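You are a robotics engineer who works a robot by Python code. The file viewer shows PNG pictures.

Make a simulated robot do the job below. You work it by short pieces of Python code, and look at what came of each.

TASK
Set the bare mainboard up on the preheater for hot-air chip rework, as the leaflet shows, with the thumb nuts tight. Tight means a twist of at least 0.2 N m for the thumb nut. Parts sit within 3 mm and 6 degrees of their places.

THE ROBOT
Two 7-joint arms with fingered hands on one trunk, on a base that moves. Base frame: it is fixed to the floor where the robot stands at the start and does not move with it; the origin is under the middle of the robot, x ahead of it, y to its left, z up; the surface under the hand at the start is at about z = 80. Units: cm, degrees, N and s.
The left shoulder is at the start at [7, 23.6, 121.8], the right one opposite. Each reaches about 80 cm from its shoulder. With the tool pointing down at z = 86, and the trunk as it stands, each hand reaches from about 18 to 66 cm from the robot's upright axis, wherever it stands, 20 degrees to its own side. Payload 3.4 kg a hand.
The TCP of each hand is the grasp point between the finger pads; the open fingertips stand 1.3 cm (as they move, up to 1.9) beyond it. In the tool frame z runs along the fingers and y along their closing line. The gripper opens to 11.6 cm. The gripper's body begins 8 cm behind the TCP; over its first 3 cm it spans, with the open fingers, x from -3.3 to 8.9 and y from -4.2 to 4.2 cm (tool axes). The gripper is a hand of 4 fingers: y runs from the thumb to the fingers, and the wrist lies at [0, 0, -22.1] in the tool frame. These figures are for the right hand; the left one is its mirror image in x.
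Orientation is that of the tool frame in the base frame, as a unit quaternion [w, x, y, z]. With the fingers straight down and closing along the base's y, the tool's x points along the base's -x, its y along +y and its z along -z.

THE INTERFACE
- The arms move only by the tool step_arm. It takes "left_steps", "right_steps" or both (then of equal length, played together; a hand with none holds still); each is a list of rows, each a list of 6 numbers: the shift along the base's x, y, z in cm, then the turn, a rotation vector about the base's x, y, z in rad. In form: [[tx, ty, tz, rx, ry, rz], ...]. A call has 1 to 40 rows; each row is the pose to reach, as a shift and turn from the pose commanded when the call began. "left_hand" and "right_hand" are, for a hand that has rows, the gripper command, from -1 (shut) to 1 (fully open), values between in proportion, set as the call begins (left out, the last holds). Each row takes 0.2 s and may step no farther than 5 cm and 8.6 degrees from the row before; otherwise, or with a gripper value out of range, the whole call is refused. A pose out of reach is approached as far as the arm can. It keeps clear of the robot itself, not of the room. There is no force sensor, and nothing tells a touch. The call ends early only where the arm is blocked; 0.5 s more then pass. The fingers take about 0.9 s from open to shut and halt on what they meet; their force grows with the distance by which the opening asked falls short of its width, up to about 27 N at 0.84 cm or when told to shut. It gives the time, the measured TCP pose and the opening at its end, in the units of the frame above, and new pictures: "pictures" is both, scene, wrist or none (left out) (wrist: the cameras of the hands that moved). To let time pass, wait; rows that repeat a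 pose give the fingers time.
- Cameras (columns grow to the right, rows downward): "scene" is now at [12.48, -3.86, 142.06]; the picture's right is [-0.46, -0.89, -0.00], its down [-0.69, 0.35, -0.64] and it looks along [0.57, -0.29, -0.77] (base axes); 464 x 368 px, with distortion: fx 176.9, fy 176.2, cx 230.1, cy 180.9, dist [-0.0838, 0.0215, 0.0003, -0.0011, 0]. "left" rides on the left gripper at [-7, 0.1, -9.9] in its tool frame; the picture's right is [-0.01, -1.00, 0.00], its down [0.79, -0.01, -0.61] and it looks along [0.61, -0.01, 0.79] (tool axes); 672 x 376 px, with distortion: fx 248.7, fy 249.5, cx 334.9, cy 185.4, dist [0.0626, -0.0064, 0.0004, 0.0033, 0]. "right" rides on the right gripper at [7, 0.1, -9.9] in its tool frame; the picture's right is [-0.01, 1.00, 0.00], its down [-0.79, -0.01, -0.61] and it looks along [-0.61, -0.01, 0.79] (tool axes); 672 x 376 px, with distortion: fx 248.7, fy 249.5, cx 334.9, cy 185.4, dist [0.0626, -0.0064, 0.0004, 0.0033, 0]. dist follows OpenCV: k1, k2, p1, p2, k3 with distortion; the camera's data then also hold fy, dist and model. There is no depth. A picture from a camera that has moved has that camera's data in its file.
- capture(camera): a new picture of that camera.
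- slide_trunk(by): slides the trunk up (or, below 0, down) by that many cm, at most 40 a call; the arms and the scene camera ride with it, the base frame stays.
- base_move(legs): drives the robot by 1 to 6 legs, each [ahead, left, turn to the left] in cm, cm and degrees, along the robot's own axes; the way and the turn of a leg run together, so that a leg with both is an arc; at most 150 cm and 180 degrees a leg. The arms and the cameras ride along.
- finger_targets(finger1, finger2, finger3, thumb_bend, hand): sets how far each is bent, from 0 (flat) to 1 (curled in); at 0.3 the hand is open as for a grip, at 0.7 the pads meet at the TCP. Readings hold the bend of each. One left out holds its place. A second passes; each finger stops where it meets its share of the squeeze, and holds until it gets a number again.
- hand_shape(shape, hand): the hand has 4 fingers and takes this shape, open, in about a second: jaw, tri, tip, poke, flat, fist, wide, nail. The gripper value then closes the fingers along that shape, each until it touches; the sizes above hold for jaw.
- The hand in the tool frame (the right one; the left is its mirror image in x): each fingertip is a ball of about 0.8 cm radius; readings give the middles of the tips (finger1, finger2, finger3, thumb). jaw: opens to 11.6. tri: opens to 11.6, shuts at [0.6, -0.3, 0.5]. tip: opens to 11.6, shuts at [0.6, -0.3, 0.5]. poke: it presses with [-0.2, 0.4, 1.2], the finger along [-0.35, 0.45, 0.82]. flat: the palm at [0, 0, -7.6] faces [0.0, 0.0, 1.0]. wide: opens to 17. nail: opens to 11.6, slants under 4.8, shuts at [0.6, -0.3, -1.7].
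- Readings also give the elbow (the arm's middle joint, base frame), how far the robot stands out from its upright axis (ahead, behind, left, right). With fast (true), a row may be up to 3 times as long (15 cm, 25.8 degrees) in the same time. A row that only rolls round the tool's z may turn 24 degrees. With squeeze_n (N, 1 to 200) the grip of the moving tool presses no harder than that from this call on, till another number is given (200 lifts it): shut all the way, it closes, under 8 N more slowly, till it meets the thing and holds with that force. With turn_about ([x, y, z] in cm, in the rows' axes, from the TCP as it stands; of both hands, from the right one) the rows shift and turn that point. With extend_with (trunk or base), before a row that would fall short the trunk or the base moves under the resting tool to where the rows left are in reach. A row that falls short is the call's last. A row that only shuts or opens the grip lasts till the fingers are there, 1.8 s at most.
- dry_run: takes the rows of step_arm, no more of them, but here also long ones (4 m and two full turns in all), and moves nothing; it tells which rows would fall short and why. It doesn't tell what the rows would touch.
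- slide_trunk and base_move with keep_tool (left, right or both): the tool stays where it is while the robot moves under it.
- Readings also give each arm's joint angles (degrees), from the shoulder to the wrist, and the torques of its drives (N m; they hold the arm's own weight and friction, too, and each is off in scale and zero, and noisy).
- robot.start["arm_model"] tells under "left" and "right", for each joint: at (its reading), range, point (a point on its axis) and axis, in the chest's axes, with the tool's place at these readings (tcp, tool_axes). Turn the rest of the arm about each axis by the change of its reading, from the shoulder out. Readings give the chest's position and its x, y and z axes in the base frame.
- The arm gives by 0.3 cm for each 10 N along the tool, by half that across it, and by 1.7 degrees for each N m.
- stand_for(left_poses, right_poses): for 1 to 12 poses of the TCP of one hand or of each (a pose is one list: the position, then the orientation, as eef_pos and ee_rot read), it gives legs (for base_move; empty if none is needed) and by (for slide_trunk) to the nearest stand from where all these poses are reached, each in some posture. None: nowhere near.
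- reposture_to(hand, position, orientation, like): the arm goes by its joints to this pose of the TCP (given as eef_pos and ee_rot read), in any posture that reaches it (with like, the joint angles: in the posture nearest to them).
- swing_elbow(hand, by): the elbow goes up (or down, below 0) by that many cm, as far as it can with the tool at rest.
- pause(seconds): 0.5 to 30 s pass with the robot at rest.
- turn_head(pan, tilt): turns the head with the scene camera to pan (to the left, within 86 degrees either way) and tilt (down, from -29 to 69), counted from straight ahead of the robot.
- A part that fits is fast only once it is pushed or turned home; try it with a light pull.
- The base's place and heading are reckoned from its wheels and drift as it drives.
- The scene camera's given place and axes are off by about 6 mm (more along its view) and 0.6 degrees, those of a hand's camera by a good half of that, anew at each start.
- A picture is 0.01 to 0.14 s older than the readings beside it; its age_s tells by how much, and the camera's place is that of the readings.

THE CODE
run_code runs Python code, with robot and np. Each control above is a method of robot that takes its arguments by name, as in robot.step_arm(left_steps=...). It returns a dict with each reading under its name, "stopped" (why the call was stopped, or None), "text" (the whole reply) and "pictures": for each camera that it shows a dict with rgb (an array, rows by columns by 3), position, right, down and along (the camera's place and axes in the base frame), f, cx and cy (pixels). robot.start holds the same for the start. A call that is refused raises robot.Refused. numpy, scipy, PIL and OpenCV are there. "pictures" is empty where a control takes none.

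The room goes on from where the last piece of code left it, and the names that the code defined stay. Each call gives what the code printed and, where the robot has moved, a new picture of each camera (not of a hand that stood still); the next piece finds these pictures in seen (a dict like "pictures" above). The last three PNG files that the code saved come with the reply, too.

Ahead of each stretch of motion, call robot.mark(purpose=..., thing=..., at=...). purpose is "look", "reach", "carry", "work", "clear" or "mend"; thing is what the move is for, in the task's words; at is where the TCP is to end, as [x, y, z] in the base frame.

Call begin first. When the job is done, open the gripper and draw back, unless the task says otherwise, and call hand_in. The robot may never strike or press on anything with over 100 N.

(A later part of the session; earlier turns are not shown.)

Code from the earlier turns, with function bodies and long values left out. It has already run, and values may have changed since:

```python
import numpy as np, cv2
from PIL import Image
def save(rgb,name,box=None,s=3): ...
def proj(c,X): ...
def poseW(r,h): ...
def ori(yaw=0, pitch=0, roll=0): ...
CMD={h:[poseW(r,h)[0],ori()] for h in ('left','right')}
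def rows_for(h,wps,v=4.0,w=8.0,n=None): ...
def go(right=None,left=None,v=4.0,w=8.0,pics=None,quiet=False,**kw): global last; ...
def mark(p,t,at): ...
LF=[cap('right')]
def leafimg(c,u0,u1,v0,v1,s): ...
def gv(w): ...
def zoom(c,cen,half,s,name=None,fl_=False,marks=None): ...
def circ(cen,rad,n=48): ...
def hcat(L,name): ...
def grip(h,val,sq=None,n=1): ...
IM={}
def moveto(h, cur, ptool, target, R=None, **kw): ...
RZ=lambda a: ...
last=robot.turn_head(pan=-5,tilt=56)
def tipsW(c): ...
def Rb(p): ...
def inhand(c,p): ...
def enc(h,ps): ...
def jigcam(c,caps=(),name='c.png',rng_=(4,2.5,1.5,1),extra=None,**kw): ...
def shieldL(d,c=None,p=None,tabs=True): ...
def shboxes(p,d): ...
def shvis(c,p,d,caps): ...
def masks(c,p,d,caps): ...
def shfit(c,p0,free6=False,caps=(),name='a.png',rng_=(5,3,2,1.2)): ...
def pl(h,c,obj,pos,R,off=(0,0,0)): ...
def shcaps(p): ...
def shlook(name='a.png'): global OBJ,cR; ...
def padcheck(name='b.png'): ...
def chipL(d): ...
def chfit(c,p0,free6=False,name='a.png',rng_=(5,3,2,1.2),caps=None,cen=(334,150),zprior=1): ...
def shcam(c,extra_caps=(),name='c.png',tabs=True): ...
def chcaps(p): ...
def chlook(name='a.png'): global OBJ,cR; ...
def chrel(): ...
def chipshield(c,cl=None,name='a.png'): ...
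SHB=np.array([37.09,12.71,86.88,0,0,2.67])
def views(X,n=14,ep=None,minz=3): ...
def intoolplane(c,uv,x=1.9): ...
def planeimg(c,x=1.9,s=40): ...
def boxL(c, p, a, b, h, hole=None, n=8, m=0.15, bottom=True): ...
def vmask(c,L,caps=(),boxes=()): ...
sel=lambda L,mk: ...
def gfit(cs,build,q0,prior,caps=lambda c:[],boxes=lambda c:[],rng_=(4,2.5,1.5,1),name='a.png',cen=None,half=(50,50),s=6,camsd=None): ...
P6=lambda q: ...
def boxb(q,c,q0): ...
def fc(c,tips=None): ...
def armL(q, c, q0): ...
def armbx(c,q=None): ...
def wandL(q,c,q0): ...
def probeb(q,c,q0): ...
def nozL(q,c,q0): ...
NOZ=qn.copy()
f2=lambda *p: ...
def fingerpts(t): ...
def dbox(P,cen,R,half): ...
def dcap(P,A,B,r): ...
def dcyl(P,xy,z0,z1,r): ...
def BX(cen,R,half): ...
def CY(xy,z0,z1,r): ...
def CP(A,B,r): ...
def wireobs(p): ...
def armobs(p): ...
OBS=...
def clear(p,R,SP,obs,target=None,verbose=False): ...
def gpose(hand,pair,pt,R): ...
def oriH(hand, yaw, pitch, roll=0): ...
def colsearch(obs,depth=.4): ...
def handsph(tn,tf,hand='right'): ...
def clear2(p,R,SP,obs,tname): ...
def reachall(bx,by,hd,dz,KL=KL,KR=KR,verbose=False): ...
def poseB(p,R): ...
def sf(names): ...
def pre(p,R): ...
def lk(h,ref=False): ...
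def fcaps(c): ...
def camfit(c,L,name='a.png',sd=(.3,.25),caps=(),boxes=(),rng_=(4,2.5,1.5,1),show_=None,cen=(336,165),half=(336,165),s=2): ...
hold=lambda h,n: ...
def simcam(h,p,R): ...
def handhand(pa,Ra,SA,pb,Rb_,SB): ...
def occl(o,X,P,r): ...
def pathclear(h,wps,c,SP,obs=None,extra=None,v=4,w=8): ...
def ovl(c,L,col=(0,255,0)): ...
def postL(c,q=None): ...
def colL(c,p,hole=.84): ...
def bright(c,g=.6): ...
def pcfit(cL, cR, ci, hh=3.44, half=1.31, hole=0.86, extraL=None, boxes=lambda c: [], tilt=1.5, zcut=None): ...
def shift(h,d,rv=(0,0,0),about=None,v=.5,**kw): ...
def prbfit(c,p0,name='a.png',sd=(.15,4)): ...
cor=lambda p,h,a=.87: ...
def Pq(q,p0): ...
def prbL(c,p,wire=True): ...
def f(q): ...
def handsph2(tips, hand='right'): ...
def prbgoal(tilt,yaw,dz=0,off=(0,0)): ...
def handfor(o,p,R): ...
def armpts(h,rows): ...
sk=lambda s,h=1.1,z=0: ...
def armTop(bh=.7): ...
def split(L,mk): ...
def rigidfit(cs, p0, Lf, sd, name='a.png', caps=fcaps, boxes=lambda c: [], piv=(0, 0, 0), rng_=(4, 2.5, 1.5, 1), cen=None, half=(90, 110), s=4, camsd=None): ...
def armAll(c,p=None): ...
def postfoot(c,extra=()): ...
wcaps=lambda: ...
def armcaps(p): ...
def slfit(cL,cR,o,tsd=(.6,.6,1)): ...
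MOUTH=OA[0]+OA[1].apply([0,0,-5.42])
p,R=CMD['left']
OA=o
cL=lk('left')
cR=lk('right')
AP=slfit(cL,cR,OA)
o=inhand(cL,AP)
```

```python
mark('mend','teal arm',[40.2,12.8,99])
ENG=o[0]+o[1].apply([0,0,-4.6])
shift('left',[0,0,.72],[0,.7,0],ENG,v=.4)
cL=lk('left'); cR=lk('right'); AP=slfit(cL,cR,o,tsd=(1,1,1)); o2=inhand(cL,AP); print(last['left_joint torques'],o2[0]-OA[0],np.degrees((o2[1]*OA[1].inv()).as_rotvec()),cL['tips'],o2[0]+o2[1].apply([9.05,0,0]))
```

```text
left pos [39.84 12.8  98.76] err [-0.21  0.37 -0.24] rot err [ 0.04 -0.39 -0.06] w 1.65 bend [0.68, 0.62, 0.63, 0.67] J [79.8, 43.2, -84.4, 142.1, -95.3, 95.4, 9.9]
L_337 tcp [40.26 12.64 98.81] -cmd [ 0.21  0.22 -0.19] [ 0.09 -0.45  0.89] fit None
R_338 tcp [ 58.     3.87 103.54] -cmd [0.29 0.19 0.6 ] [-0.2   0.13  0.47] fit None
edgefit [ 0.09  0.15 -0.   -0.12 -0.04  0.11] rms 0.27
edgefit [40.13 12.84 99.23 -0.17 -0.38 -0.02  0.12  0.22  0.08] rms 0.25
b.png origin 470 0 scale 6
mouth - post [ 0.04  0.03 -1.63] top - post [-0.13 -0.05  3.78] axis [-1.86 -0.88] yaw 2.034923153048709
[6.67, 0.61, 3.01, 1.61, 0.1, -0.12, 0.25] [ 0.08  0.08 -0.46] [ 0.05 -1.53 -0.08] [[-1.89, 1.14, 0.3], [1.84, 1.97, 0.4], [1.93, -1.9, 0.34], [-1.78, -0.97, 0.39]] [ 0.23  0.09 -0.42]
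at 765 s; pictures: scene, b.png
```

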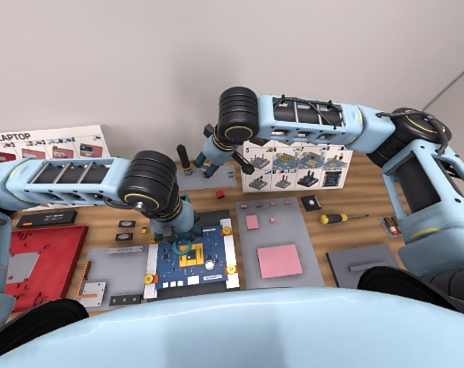

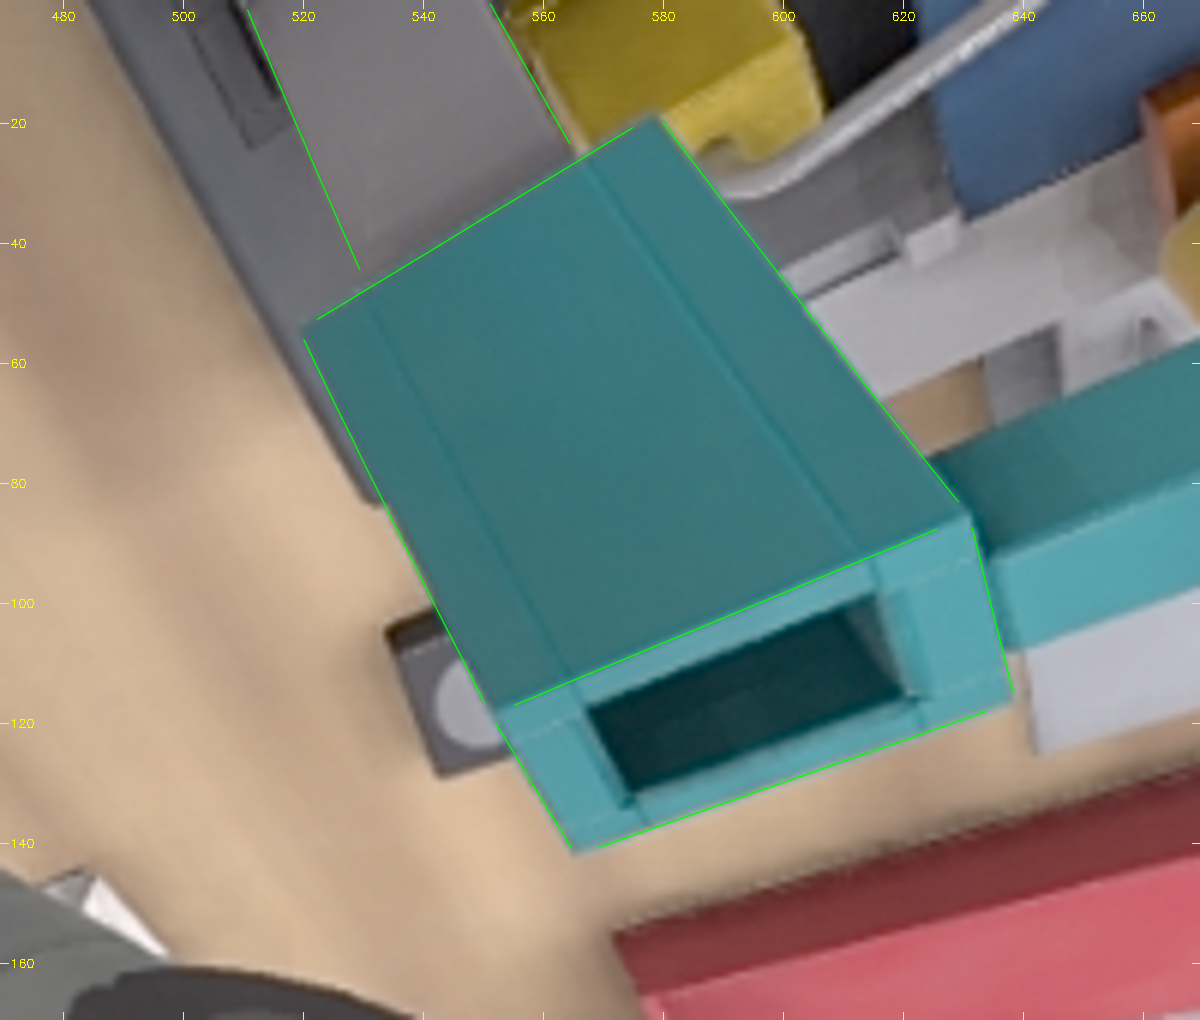

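```python
OA=o2; ENG=OA[0]+OA[1].apply([0,0,-4.6])
shift('left',[0,0,.08],[-.6,2.5,0],ENG,v=.15)
cL=lk('left'); cR=lk('right'); AP=slfit(cL,cR,OA,tsd=(1,1,1)); o2=inhand(cL,AP); print(last['left_joint torques'],o2[0]-OA[0],np.degrees((o2[1]*OA[1].inv()).as_rotvec()),cL['tips'],o2[0]+o2[1].apply([9.05,0,0]))
```

```text
left pos [40.07 12.82 98.88] err [-0.16  0.35 -0.59] rot err [-0.07  0.15  0.19] w 1.65 bend [0.68, 0.62, 0.63, 0.67] J [79.4, 43.9, -83.2, 140.2, -92.2, 94.9, 7.6]
L_339 tcp [40.48 12.68 99.03] -cmd [ 0.25  0.21 -0.44] [-0.02  0.05  0.86] fit None
R_340 tcp [ 58.17   3.81 103.72] -cmd [0.46 0.13 0.78] [-0.2  -0.06  0.39] fit None
edgefit [ 0.11  0.14  0.02 -0.07 -0.08  0.27] rms 0.28
edgefit [40.34 12.88 99.41 -0.31 -0.06 -0.07 -0.05  0.27 -0.05] rms 0.29
b.png origin 470 0 scale 6
mouth - post [-0.02 -0.02 -1.92] top - post [ 0.08 -0.    3.5 ] axis [1.04 0.14] yaw 2.0935607797229854
[7.64, 0.39, 4.51, 1.96, 0.5, -0.1, 0.26] [0.05 0.   0.06] [ 0.31 -0.05  0.09] [[-1.95, 1.16, 0.43], [1.84, 1.97, 0.4], [1.84, -1.95, 0.43], [-1.78, -0.97, 0.39]] [ 0.27  0.11 -0.36]
at 766 s; pictures: scene, b.png
```

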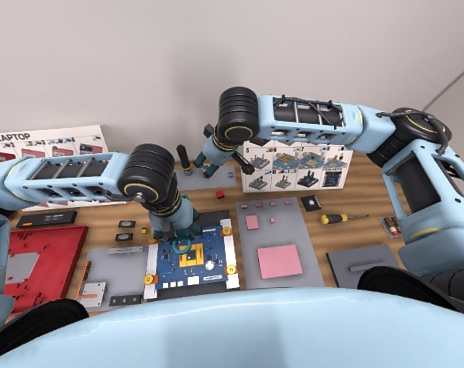

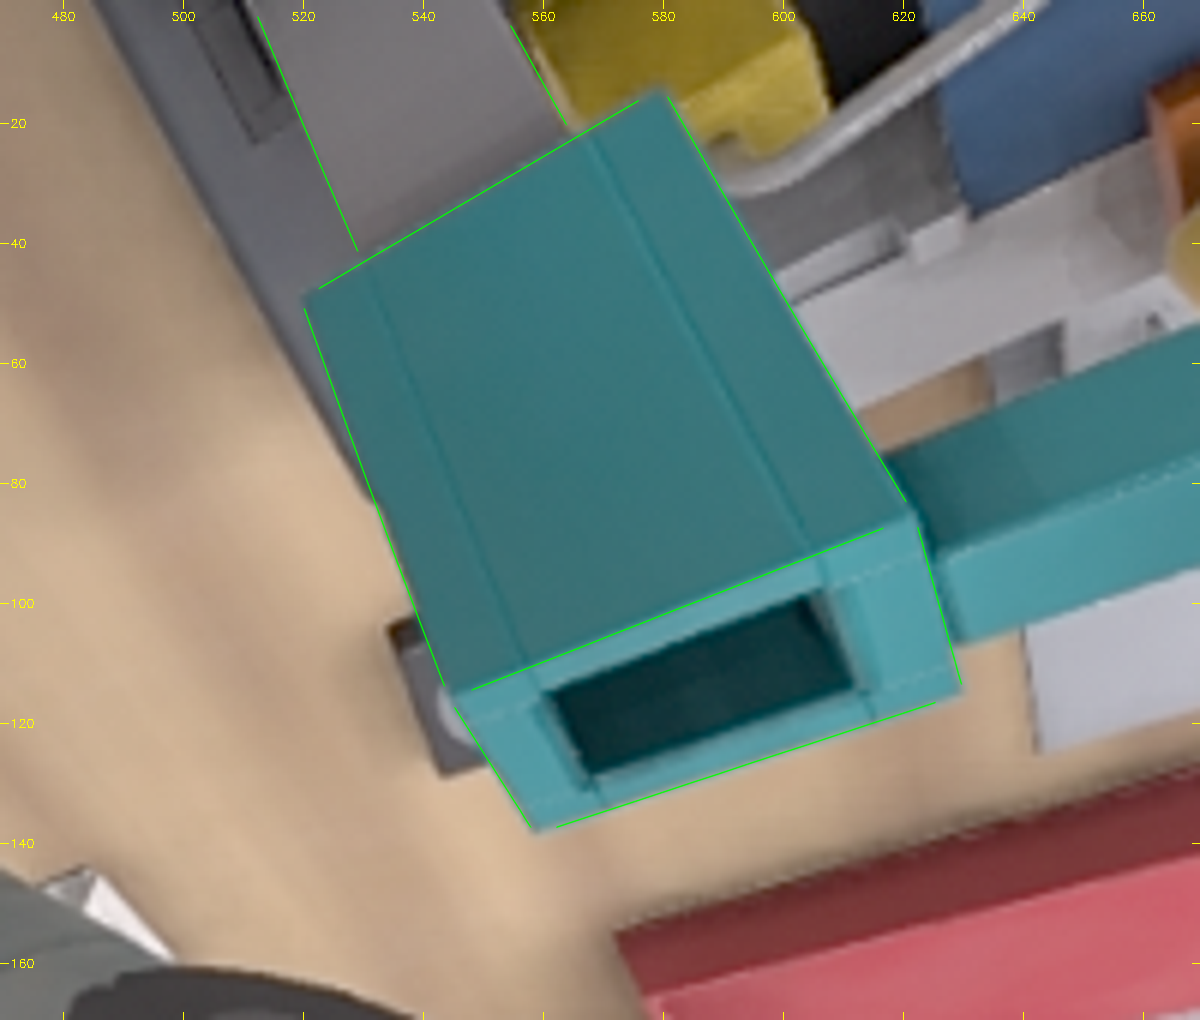

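```python
OA=o2
mark('carry','teal arm',[40.3,12.8,93.0])
def adown(d,rv=(0,0,0),v=.35,dxy=(0,0)):
    global cL,cR,AP,o2
    shift('left',[dxy[0],dxy[1],-d],rv,OA[0]+OA[1].apply([0,0,-3]),v=v)
    print('torques',last['left_joint torques'])
    cL=lk('left'); cR=lk('right'); AP=slfit(cL,cR,OA,tsd=(1,1,1)); o2=inhand(cL,AP); print(o2[0]-OA[0],np.degrees((o2[1]*OA[1].inv()).as_rotvec()),o2[0]+o2[1].apply([9.05,0,0]))
adown(1.0,dxy=(-.06,0))
```

```text
left pos [39.99 12.73 98.23] err [-0.18  0.26 -0.24] rot err [-0.07  0.15  0.19] w 1.65 bend [0.68, 0.62, 0.63, 0.67] J [78.5, 43.8, -84.4, 139.9, -94.0, 94.3, 7.5]
torques [7.62, -0.56, 4.11, 1.86, 0.02, -0.3, 0.27]
L_341 tcp [40.49 12.62 98.17] -cmd [ 0.32  0.15 -0.3 ] [ 0.16 -0.06  1.01] fit None
R_342 tcp [ 58.01   4.01 103.7 ] -cmd [0.29 0.33 0.75] [-0.16  0.01  0.41] fit None
edgefit [ 0.07  0.13  0.06 -0.15 -0.03  0.2 ] rms 0.3
edgefit [40.31 12.8  98.61  0.17 -0.3   0.33  0.08  0.1  -0.1 ] rms 0.27
b.png origin 470 0 scale 6
mouth - post [-0.01 -0.   -2.67] top - post [ 0.05 -0.02  2.75] axis [ 0.68 -0.12] yaw 2.4909381265123347
[-0.    0.05 -0.05] [-0.14 -0.31 -0.33] [ 0.27  0.11 -0.36]
at 767 s; pictures: scene, left, b.png
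```

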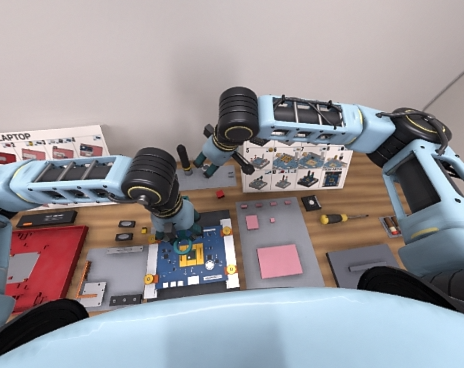

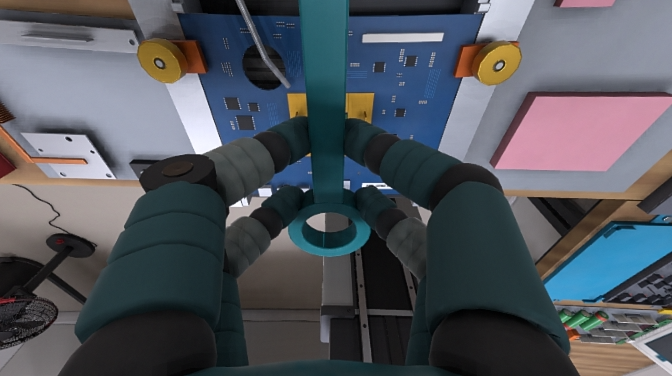

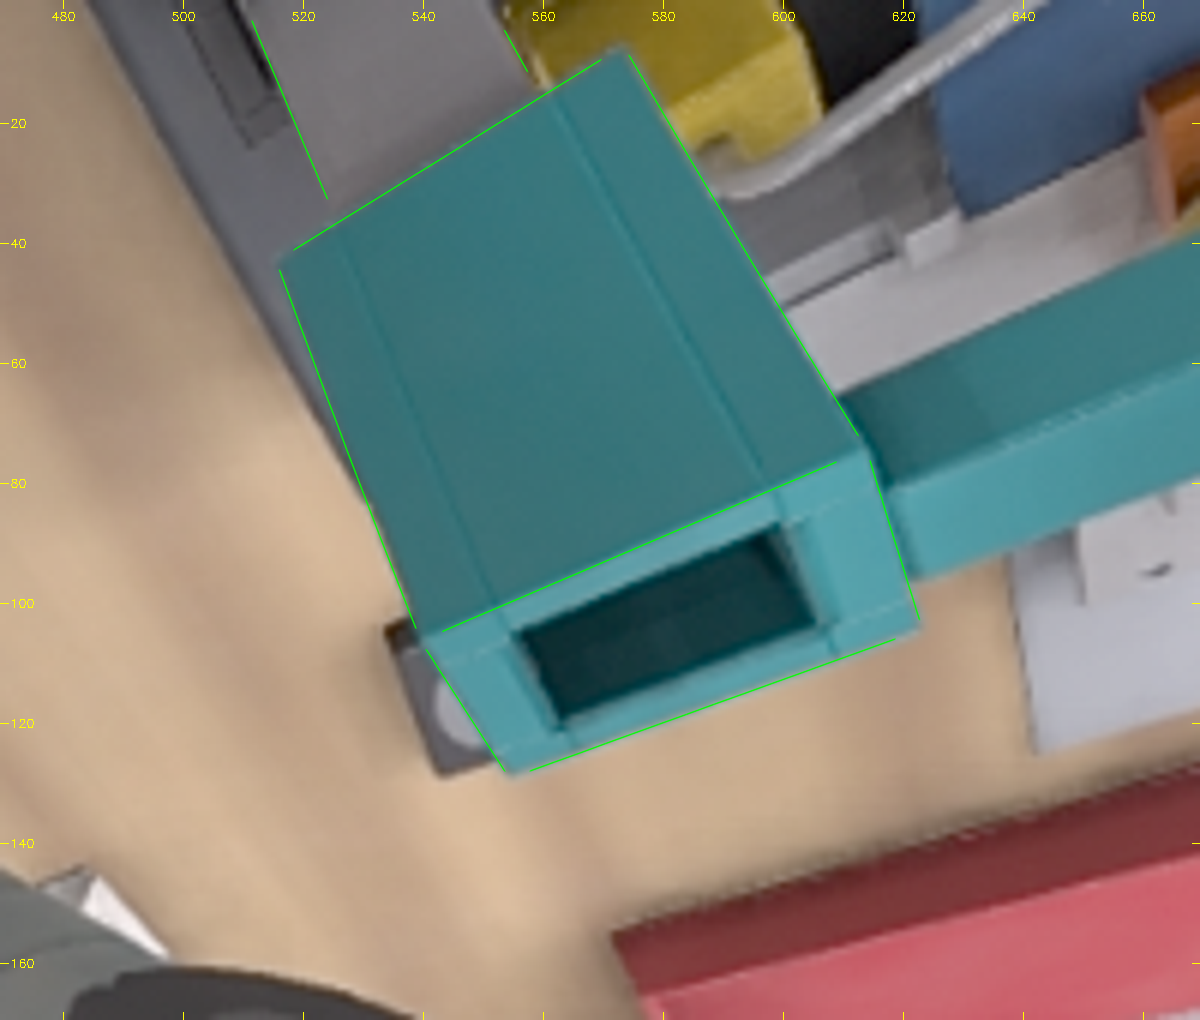

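```python
for i in range(3):
    shift('left',[0,-.08 if i==0 else 0,-1.3],v=.45); t=last['left_joint torques']; ez=poseW(last,'left')[0][2]-CMD['left'][0][2]; print(t,round(ez,2))
    if ez>-.05 or t[2]<2.3: print('binds'); break
cL=lk('left'); cR=lk('right'); AP=slfit(cL,cR,OA,tsd=(1,1,1)); o2=inhand(cL,AP); print(o2[0]-OA[0],np.degrees((o2[1]*OA[1].inv()).as_rotvec()),o2[0]+o2[1].apply([9.05,0,0]),AP)
```

```text
left pos [40.04 12.8  96.6 ] err [-0.13  0.41 -0.57] rot err [-0.08  0.15  0.07] w 1.65 bend [0.68, 0.62, 0.63, 0.67] J [76.9, 44.2, -86.3, 139.7, -97.1, 93.1, 6.8]
[7.66, 0.84, 4.04, 1.72, -0.07, -0.08, 0.24] -0.57
left pos [39.99 12.89 95.52] err [-0.19  0.49 -0.35] rot err [-0.07  0.04  0.07] w 1.65 bend [0.68, 0.62, 0.63, 0.67] J [75.5, 44.3, -88.0, 139.5, -99.9, 92.1, 6.6]
[7.01, -0.44, 3.77, 2.75, 0.5, -0.07, 0.31] -0.35
left pos [39.94 12.87 94.17] err [-0.23  0.48 -0.4 ] rot err [-0.07  0.04  0.07] w 1.65 bend [0.68, 0.62, 0.63, 0.67] J [74.2, 44.2, -89.6, 138.8, -102.4, 91.1, 6.1]
[7.22, 0.93, 4.06, 2.32, 0.19, -0.12, 0.22] -0.4
L_343 tcp [40.46 12.73 94.2 ] -cmd [ 0.29  0.34 -0.37] [ 0.11 -0.08  0.87] fit None
R_344 tcp [ 58.01   3.99 103.69] -cmd [0.3  0.31 0.74] [-0.16  0.01  0.41] fit None
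edgefit [ 0.1   0.11  0.07 -0.19  0.    0.2 ] rms 0.3
edgefit [40.28 12.88 94.61 -0.22 -0.28  0.    0.07  0.05 -0.14] rms 0.3
b.png origin 470 0 scale 6
mouth - post [-0.04 -0.04 -6.67] top - post [ 0.02 -0.   -1.26] axis [0.71 0.35] yaw 2.0283612756925433
[ 0.02 -0.   -0.01] [ 0.23 -0.28  0.01] [ 0.3   0.1  -0.32] [  49.32   13.21   94.49   -1.11   -0.52 -177.97]
at 770 s; pictures: scene, left, b.png
```

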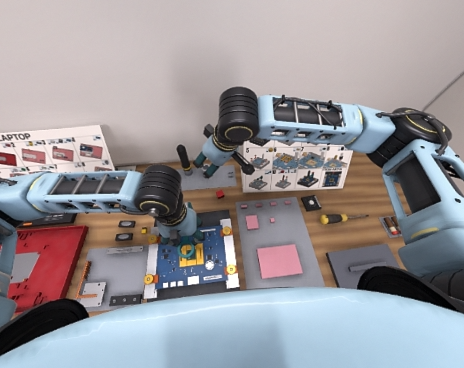

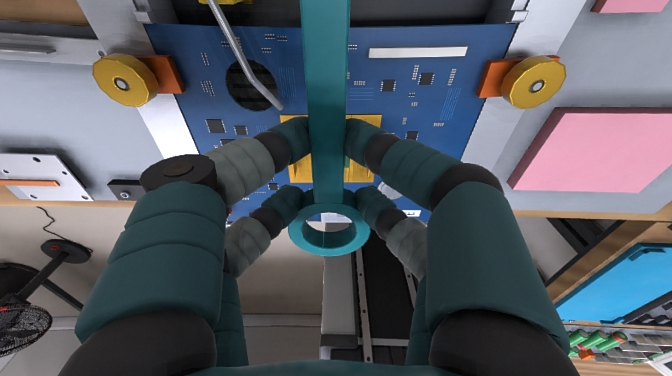

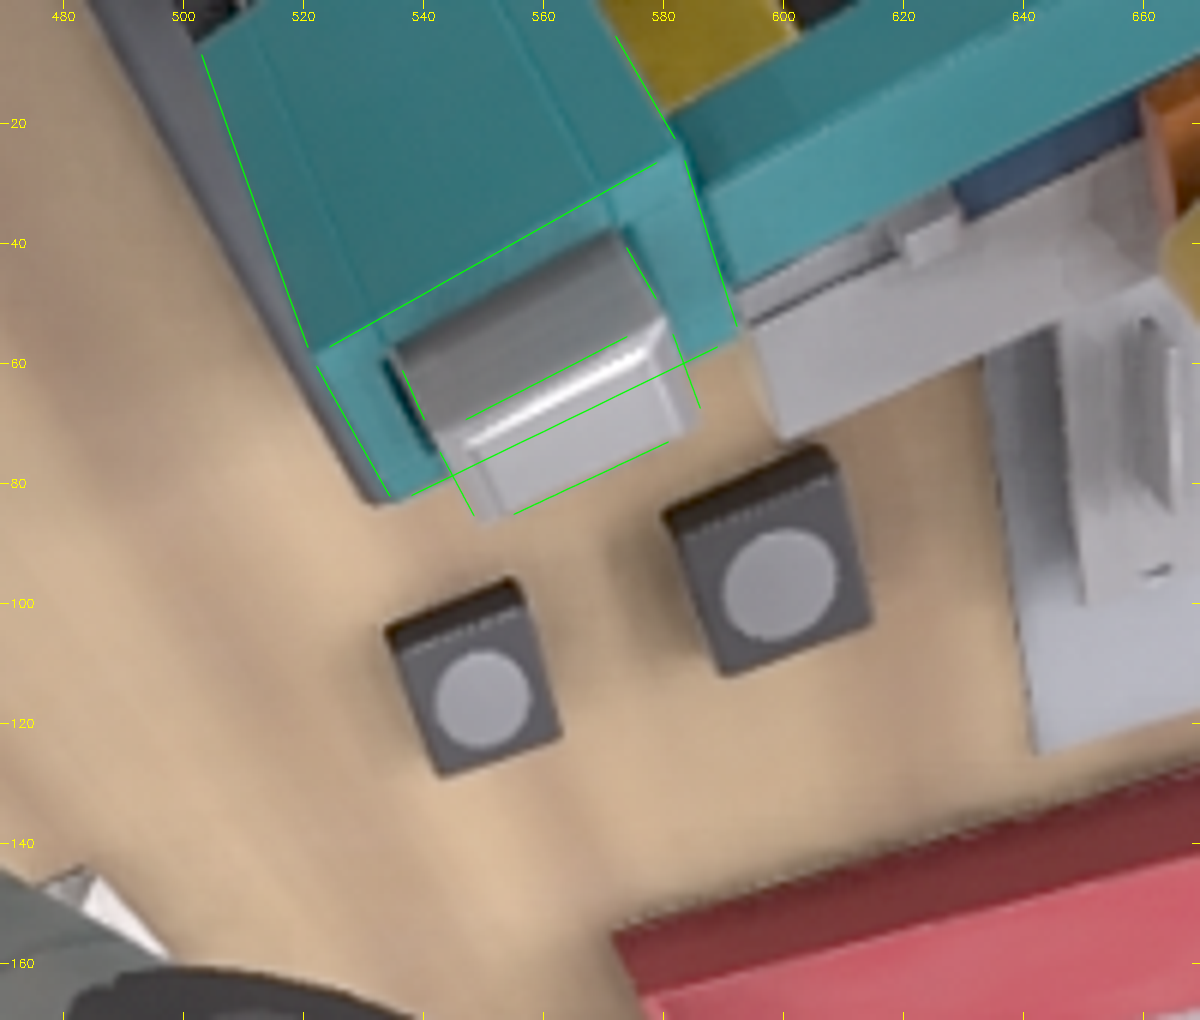

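```python
shift('left',[0,0,-1.28],v=.33); print(last['left_joint torques'])
cL=lk('left'); cR=lk('right'); AP=slfit(cL,cR,OA,tsd=(1,1,1)); o2=inhand(cL,AP); print(o2[0]-OA[0],np.degrees((o2[1]*OA[1].inv()).as_rotvec()),AP)
r=robot.capture(camera='scene')['pictures']['scene']; save(r['rgb'],'c.png',box=(140,190,260,300),s=8)
```

```text
left pos [40.05 12.81 92.98] err [-0.12  0.41 -0.31] rot err [-0.42  0.24  0.31] w 1.65 bend [0.68, 0.62, 0.63, 0.67] J [72.7, 44.4, -91.0, 137.9, -104.7, 89.6, 5.5]
[6.57, 0.65, 3.33, 2.56, 0.03, -0.31, 0.16]
L_345 tcp [40.45 12.62 92.94] -cmd [ 0.28  0.23 -0.35] [-0.33  0.15  1.11] fit None
R_346 tcp [ 57.99   3.99 103.69] -cmd [0.28 0.31 0.74] [-0.15  0.    0.4 ] fit None
edgefit [ 0.08  0.16  0.03 -0.19  0.    0.22] rms 0.34
edgefit [40.24 12.82 93.32  0.09 -1.16  0.54  0.08  0.02 -0.13] rms 0.34
b.png origin 470 0 scale 6
mouth - post [-0.02  0.01 -7.86] top - post [-0.02  0.06 -2.44] axis [0.04 0.49] yaw 2.8309282889106644
[ 0.04  0.08 -0.16] [-0.01 -1.17 -0.53] [  49.28   13.27   93.31   -0.09   -0.75 -177.17]
at 771 s; pictures: scene, left, b.png, c.png
```

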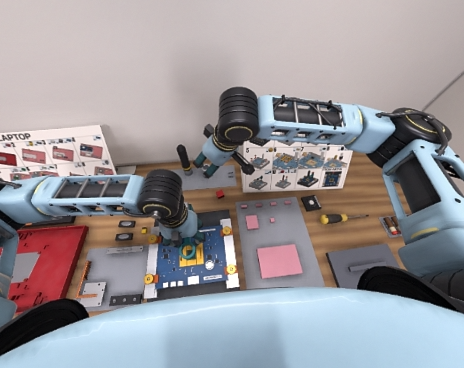

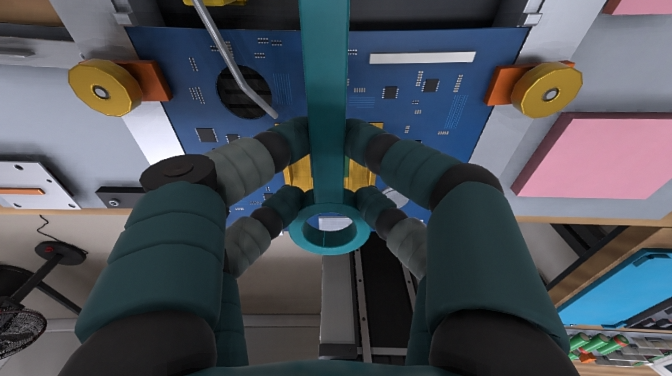

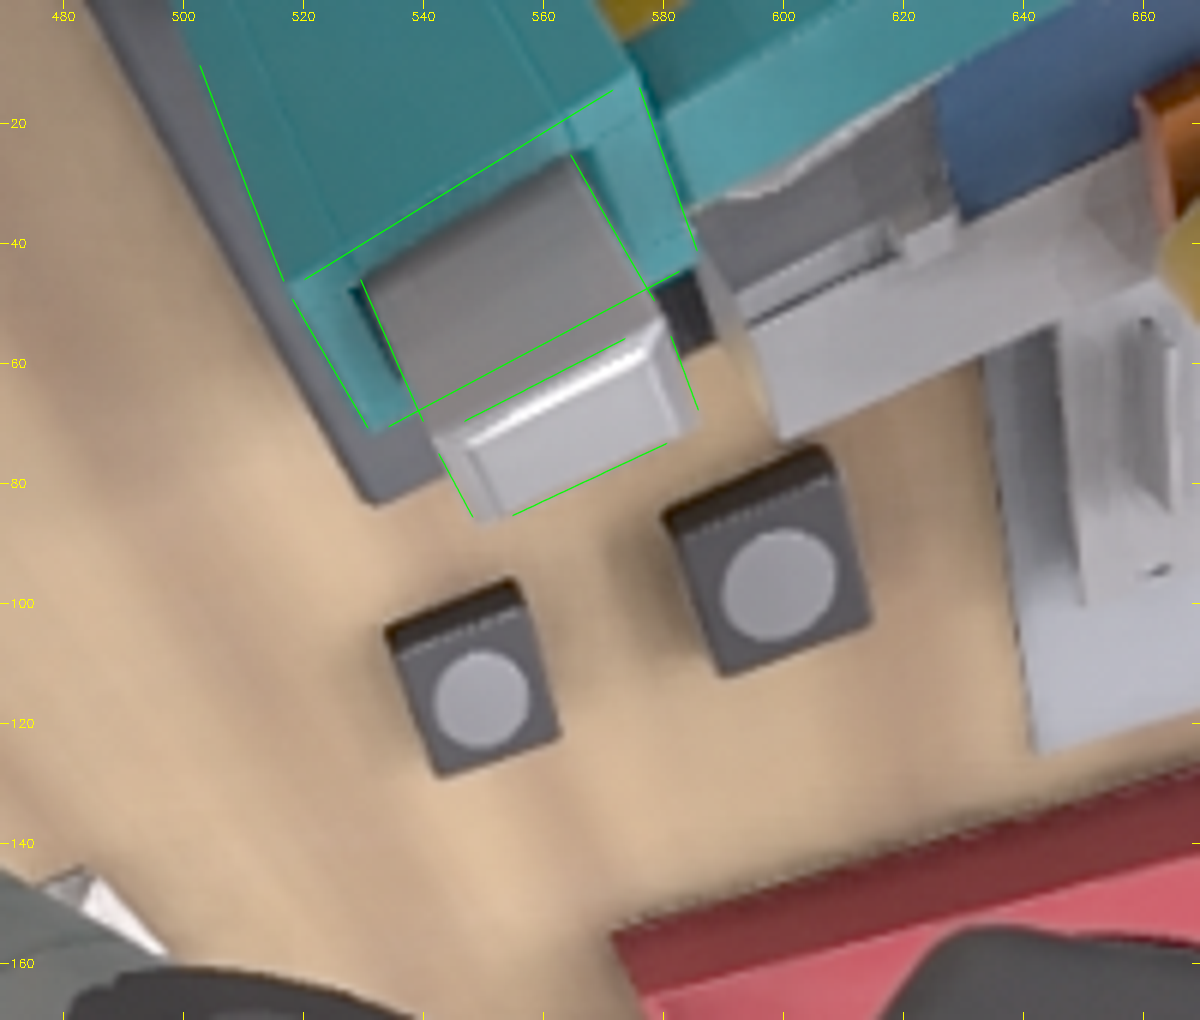

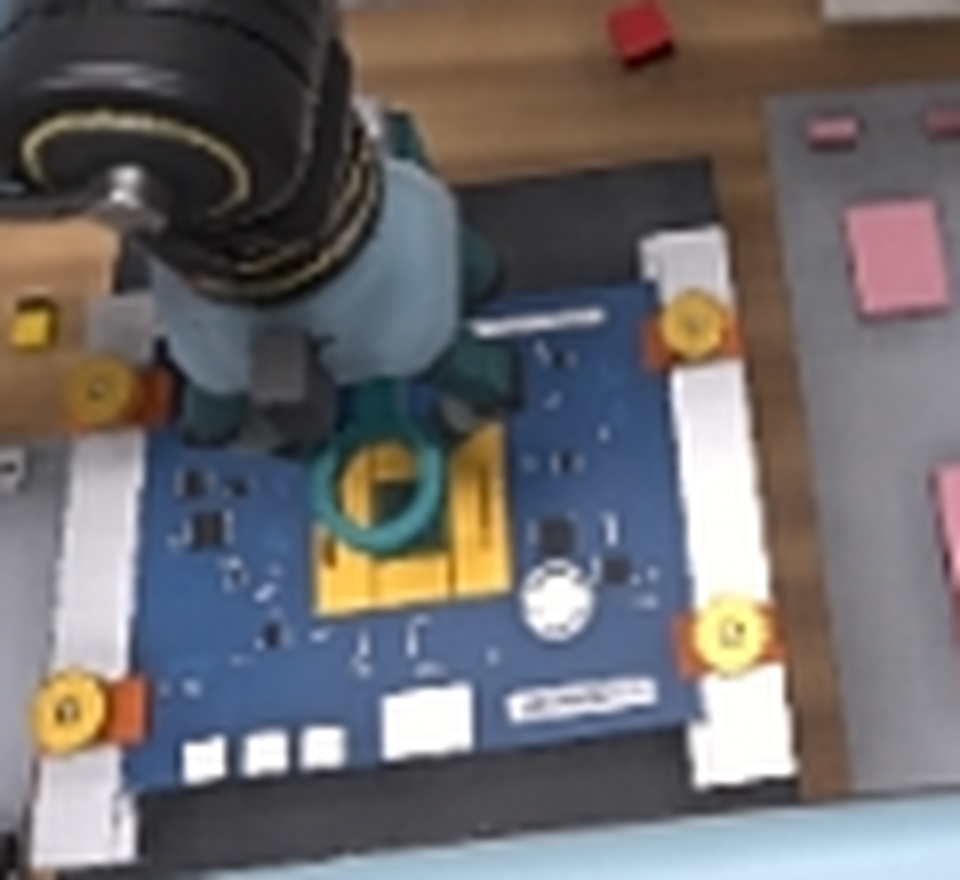

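```python
mark('clear','teal arm',[42,16,101])
grip('left',gv(5.2),200,n=1)
cL=lk('left'); cR=lk('right'); jigcam(cL,shcaps(SHB)+wcaps()+armcaps(AP),name=None)
AP=rigidfit([cL],AP,lambda c:armTop(.67),[.1,.1,.1,.3,.3,1],piv=(0,0,0),name=None); RING=AP[:3]+Rb(AP).apply([12.2,0,0]); print(AP,'ring',RING)
hcat([zoom(bright(IM['R_303']),(565,185),(100,85),4),zoom(bright(IM['R_326']),(315,130),(45,85),4)],'a.png')
hcat([zoom(bright(IM['L_300']),(352,295),(60,80),4),zoom(bright(IM['R_297']),(600,190),(72,120),3)],'b.png')
Image.fromarray(leafimg(LF[1],11.5,31,1,10,60)).save('c.png')
```

```text
left pos [40.02 12.83 92.77] err [-0.15  0.44 -0.52] rot err [-0.43  0.24  0.2 ] w 5.21 bend [0.53, 0.51, 0.52, 0.52] J [72.5, 44.5, -91.1, 137.9, -104.9, 89.5, 5.3]
[[-1.81, 3.25, 0.39], [1.93, 3.57, 0.54], [1.97, -3.43, 0.39], [-1.81, -3.38, 0.45]]
L_347 tcp [40.44 12.76 92.77] -cmd [ 0.27  0.37 -0.52] [-0.41  0.05  1.08] fit None
R_348 tcp [ 58.02   3.98 103.69] -cmd [0.31 0.3  0.74] [-0.16  0.01  0.41] fit None
edgefit [ 0.12  0.03  0.04 -0.15  0.05  0.14] rms 0.34
edgefit [49.27 13.27 93.36  0.05 -0.25 -0.4 ] rms 0.38
[  49.27   13.27   93.36    0.31   -0.69 -177.57] ring [37.08 12.75 93.32]
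at 772 s; pictures: scene, left, a.png, b.png, c.png
```

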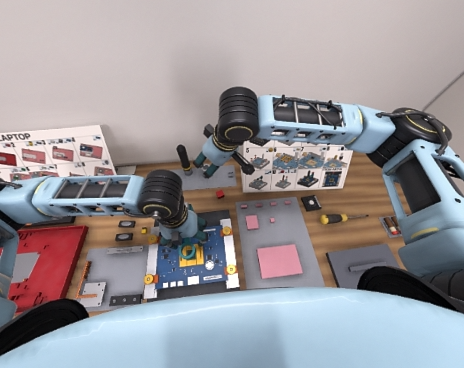

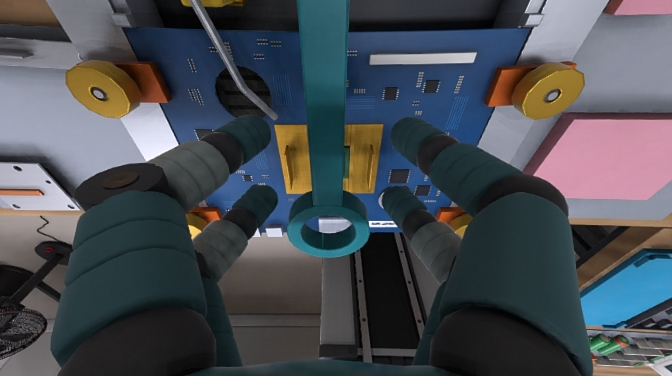

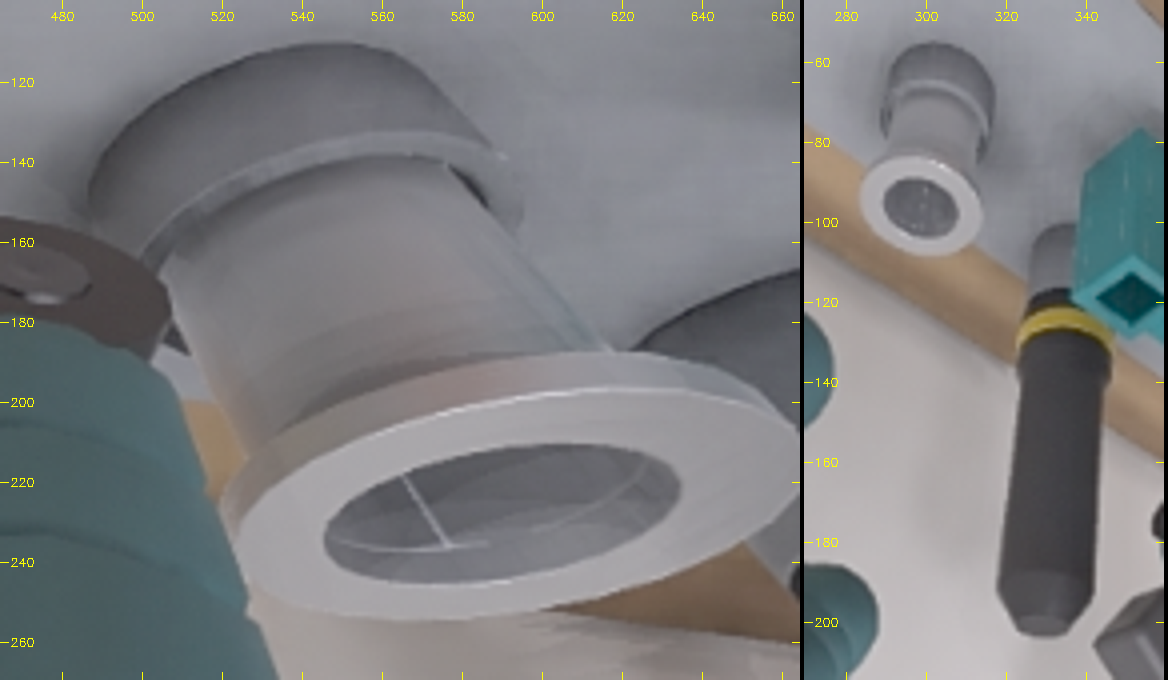

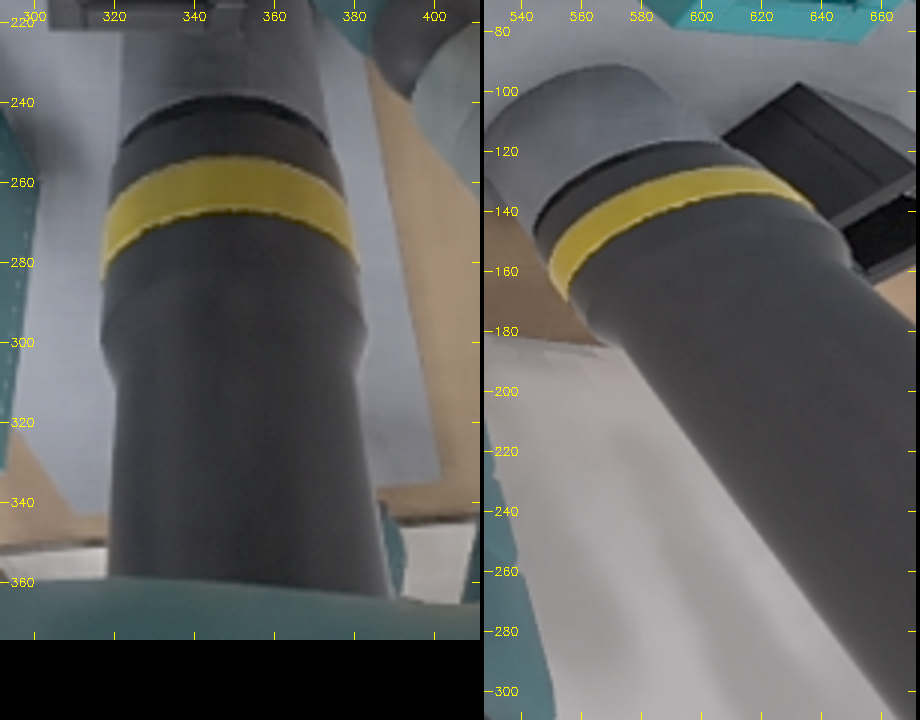

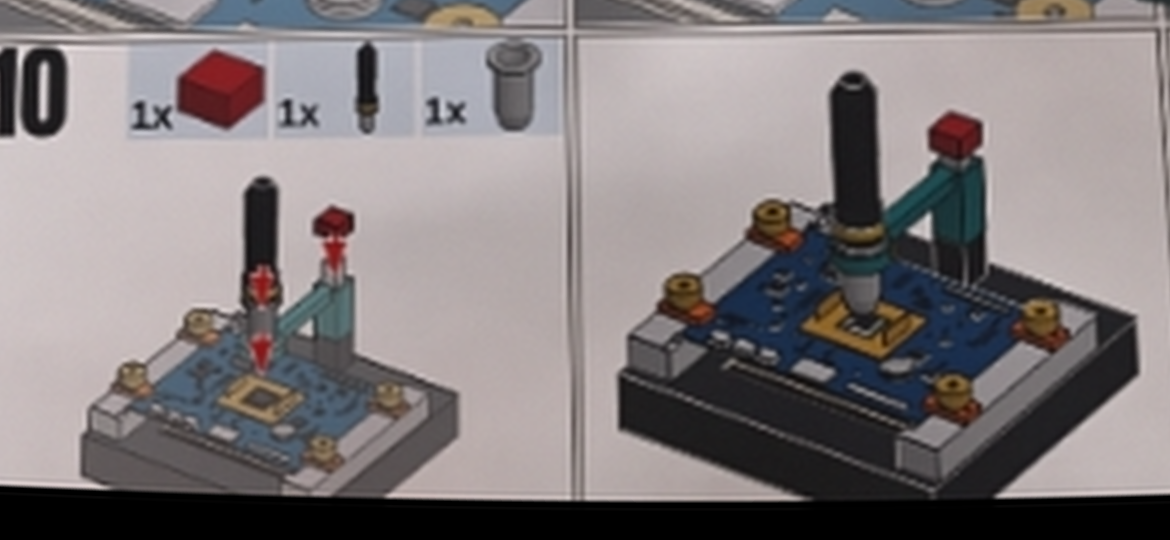

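```python
c=IM['R_303']
qn=gfit([c,IM['R_299'],IM['R_326']],nozL,NOZ,[.3,.3,.2,.05,.05,.05],caps=fcaps,name=None,camsd=.08); print(qn)
for t in (.3,.4,.5):
    uv=proj(c,circ([qn[0],qn[1],qn[2]-t],qn[3],200)); uv0=proj(c,circ(qn[:3],qn[3],200)); print(t,uv0[:,1].min()-uv[:,1].min())
OBS['arm']=armobs(AP); OBS.pop('block',None); OBS['block']=BX([66.55,21.85,82.25],RZ(0),[1,.82,2.15])
PN=np.array([1.88,0,.42]); SN=handsph2([[1.9,3.1,0],[-1.9,3.1,0],[-1.9,-3.1,0],[1.9,-3.1,0]])
for yaw,pit in ((45,20),(50,20),(55,15),(55,20),(60,15),(60,20),(60,25)):
    R=oriH('right',yaw,pit,0); p=np.array([70.52,8,85.25])-R.apply(PN)
    t=robot.dry_run(right_steps=enc('right',[(p-[.3,.3,.5],R)])); print(yaw,pit,clear(p,R,SN,{k:v for k,v in OBS.items() if k!='noz'}),t['text'].split('\n')[0][:110])
for yaw,pit in ((30,20),(45,20),(55,20),(75,20),(90,20)):
    R=oriH('right',yaw,pit,0); L=[(RING+[0,0,z]-R.apply(PN)-[.2,.3,.6],R) for z in (8,1)]
    t=robot.dry_run(right_steps=enc('right',L)); print(yaw,pit,clear(L[1][0]+[.2,.3,.6],R,SN,OBS),t['text'].split('\n')[0][:170])
```

```text
edgefit [70.54  7.89 85.53  1.9   1.18  1.4   0.01  0.04  0.06  0.07 -0.05  0.01 -0.08  0.02 -0.06] rms 0.25
[70.54  7.89 85.53  1.9   1.18  1.4 ]
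0.3 7.11073767539952
0.4 9.402104606159895
0.5 11.655030295118422
45 20 (1.18, 'wand', 12) every row is in reach
50 20 (1.38, 'wand', 12) every row is in reach
55 15 (1.54, 'wand', 12) every row is in reach
55 20 (1.64, 'wand', 12) every row is in reach
60 15 (1.85, 'wand', 12) every row is in reach
60 20 (1.95, 'wand', 12) every row is in reach
60 25 (2.07, 'wand', 12) every row is in reach
30 20 (0.47, 'arm', 11) right hand would fall short: row 1, 2 (row 1: the arm would meet the other arm; short by 12.4 cm and 8.0 degrees; another posture of the arm reaches the last pose; with e
45 20 (0.47, 'arm', 11) right hand would fall short: row 1, 2 (row 1: the arm would meet the other arm; short by 12.2 cm and 4.0 degrees; another posture of the arm reaches the last pose; with e
55 20 (0.47, 'arm', 11) right hand would fall short: row 1, 2 (row 1: the arm would meet the other arm; short by 12.2 cm and 7.0 degrees; another posture of the arm reaches the last pose; with e
75 20 (-0.13, 'arm', 11) right hand would fall short: row 1, 2 (row 1: the arm would meet the other arm; short by 12.8 cm and 18.0 degrees; another posture of the arm reaches the last pose; with 
90 20 (-0.13, 'arm', 11) right hand would fall short: row 1, 2 (row 1: the arm would meet the other arm; short by 12.8 cm and 25.0 degrees; the last pose is in reach with the trunk moved by -30.0
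at 772 s; pictures: scene
```

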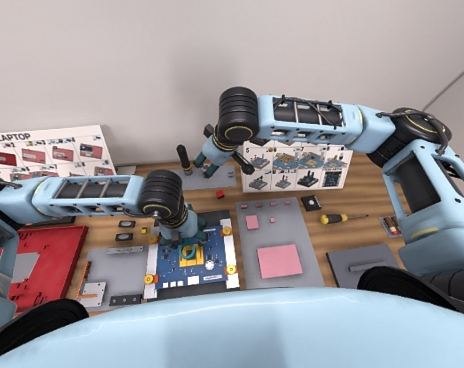

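```python
NOZ=qn.copy(); NOZ[:3]=[70.53,7.95,85.55]
RN=oriH('right',52,15,0); pl0,Rl0=CMD['left']
WL=[(pl0+[0,0,2.5],Rl0,1.3),(pl0+[1,2,7.5],ori(12),3),(np.array([52,24,101.5]),ori(55),3.2),(np.array([65,29.5,101.]),ori(90),3.2)]
w1=moveto('right',cR,PN,NOZ[:3]+[-.8,-1,6],RN); w2=moveto('right',cR,PN,NOZ[:3]+[0,0,2.4],RN)
WRr=[(*w1,1.9),(*w2,1.3)]
pathclear('left',WL,cL,handsph2(cL['tips'],'left')); pathclear('right',WRr,cR,SN)
a=rows_for('left',WL); b=rows_for('right',WRr); n=max(len(a),len(b)); a+=[a[-1]]*(n-len(a)); b+=[b[-1]]*(n-len(b))
A=armpts('left',a); B=armpts('right',b); print([float(np.linalg.norm(x[:,None]-y[None],axis=2).min().round(1)) for x,y in zip(A,B)])
mark('reach','nozzle',w2[0])
go(left=WL,right=WRr,right_hand=gv(4.6))
cL=lk('left'); cR=lk('right')
qn=gfit([cR],nozL,NOZ,[.4,.4,.04,.01,.01,.01],caps=fcaps,name='a.png',half=(70,70),s=6); print(tipsW(cR)[[0,3]].mean(0)-qn[:3],cR['tips'])
```

```text
left 15 [(0.81, 'arm', 12), (1.45, 'arm', 12), (3.22, 'arm', 12), (5.16, 'post', 11), (3.62, 'post', 11), (3.41, 'post', 11), (3.65, 'post', 12), (4.45, 'post', 12), (6.05, 'post', 12), (8.28, 'post', 12), (9, None), (9, None), (8.68, 'leafL', 4), (6.65, 'leafL', 4), (4.76, 'leafL', 4)]
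right 13 [(9, None), (9, None), (8.73, 'leafR', 1), (7.8, 'leafR', 1), (7.15, 'leafR', 1), (6.87, 'leafR', 1), (6.14, 'wand', 12), (4.94, 'wand', 12), (3.77, 'wand', 12), (2.67, 'wand', 12), (2.25, 'wand', 12), (1.82, 'wand', 12), (1.4, 'wand', 12)]
[17.2, 17.9, 19.3, 21.0, 21.6, 22.3, 23.0, 23.7, 24.2, 24.8, 23.8, 23.2, 22.9, 22.9, 23.3]
right pos [71.08  9.28 88.5 ] err [-0.19  0.28  0.4 ] rot err [-0.4   0.34 -0.26] w 4.64 bend [0.54, 0.54, 0.54, 0.54] J [74.4, -4.5, -87.1, 44.7, 76.6, -67.0, -92.6]
left pos [ 64.89  29.78 100.75] err [-0.11  0.28 -0.25] rot err [-0.32 -0.03  0.18] w 5.21 bend [0.53, 0.52, 0.52, 0.52] J [83.3, 52.8, -79.8, 91.0, -94.0, 94.6, 38.7]
L_349 tcp [ 65.11  29.99 100.73] -cmd [ 0.11  0.49 -0.27] [-0.24  0.    0.98] fit None
R_350 tcp [71.39  9.72 88.61] -cmd [0.12 0.72 0.51] [-0.44  0.27  0.48] fit None
edgefit [70.55  8.06 85.55  1.89  1.18  1.4 ] rms 0.22
[-0.27  0.29  2.18] [[1.95, 3.14, 0.4], [-1.9, 3.12, 0.57], [-1.87, -3.07, 0.44], [1.91, -3.08, 0.42]]
at 777 s; pictures: scene, right, left, a.png
```

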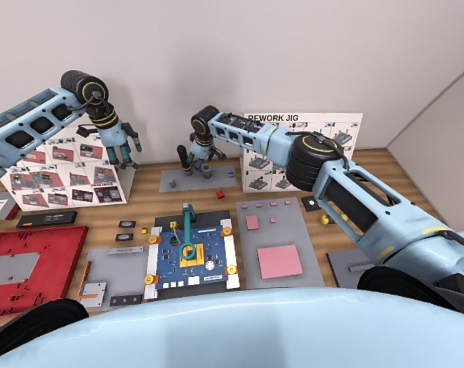

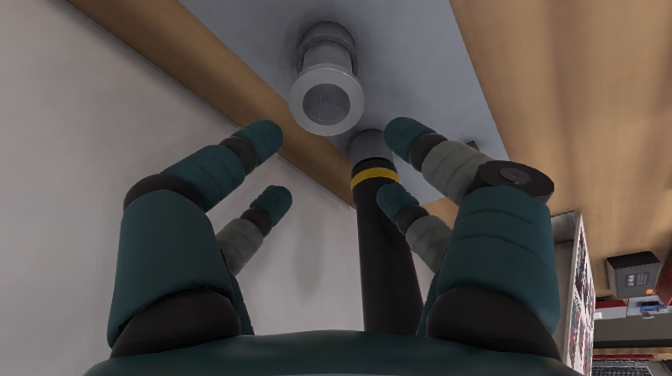

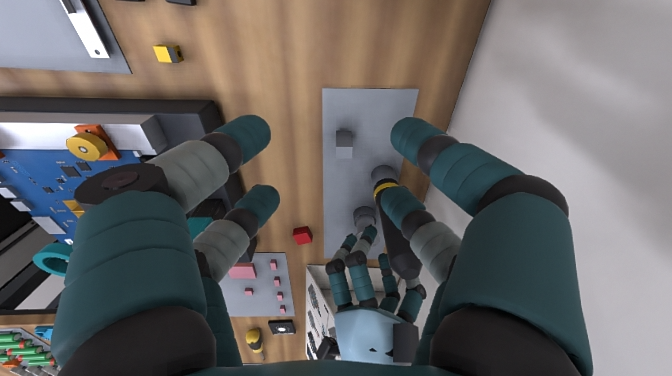

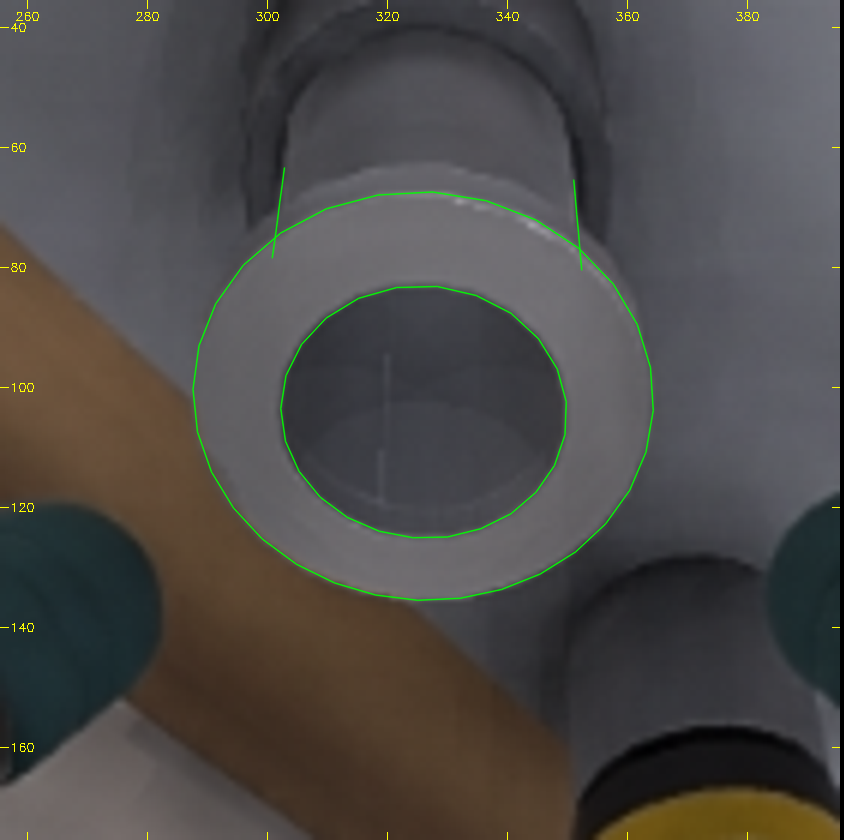

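```python
p,R=CMD['right']
go(right=[(p+[.27,-.29,-.9],R,.6),(p+[.27,-.29,-2.46],R,.6)])
cR=lk('right')
qn=gfit([cR],nozL,np.r_[qn[:3],1.89,1.18,1.4],[.4,.4,.15,.003,.01,.01],caps=fcaps,name='a.png',half=(70,70),s=6); d=tipsW(cR)[[0,3]].mean(0)-qn[:3]; print(d,RZ(-52).apply(d))
```

```text
right pos [71.24  9.   86.18] err [-0.3   0.3   0.54] rot err [-0.4   0.34 -0.26] w 4.64 bend [0.54, 0.54, 0.54, 0.54] J [71.9, -6.7, -87.2, 39.3, 76.0, -64.5, -95.6]
R_351 tcp [71.67  9.2  86.05] -cmd [0.13 0.49 0.41] [-0.43  0.17  0.38] fit None
edgefit [70.58  7.79 85.48  1.89  1.18  1.4 ] rms 0.21
[-0.01  0.03 -0.32] [ 0.02  0.03 -0.32]
at 778 s; pictures: scene, right, a.png
```

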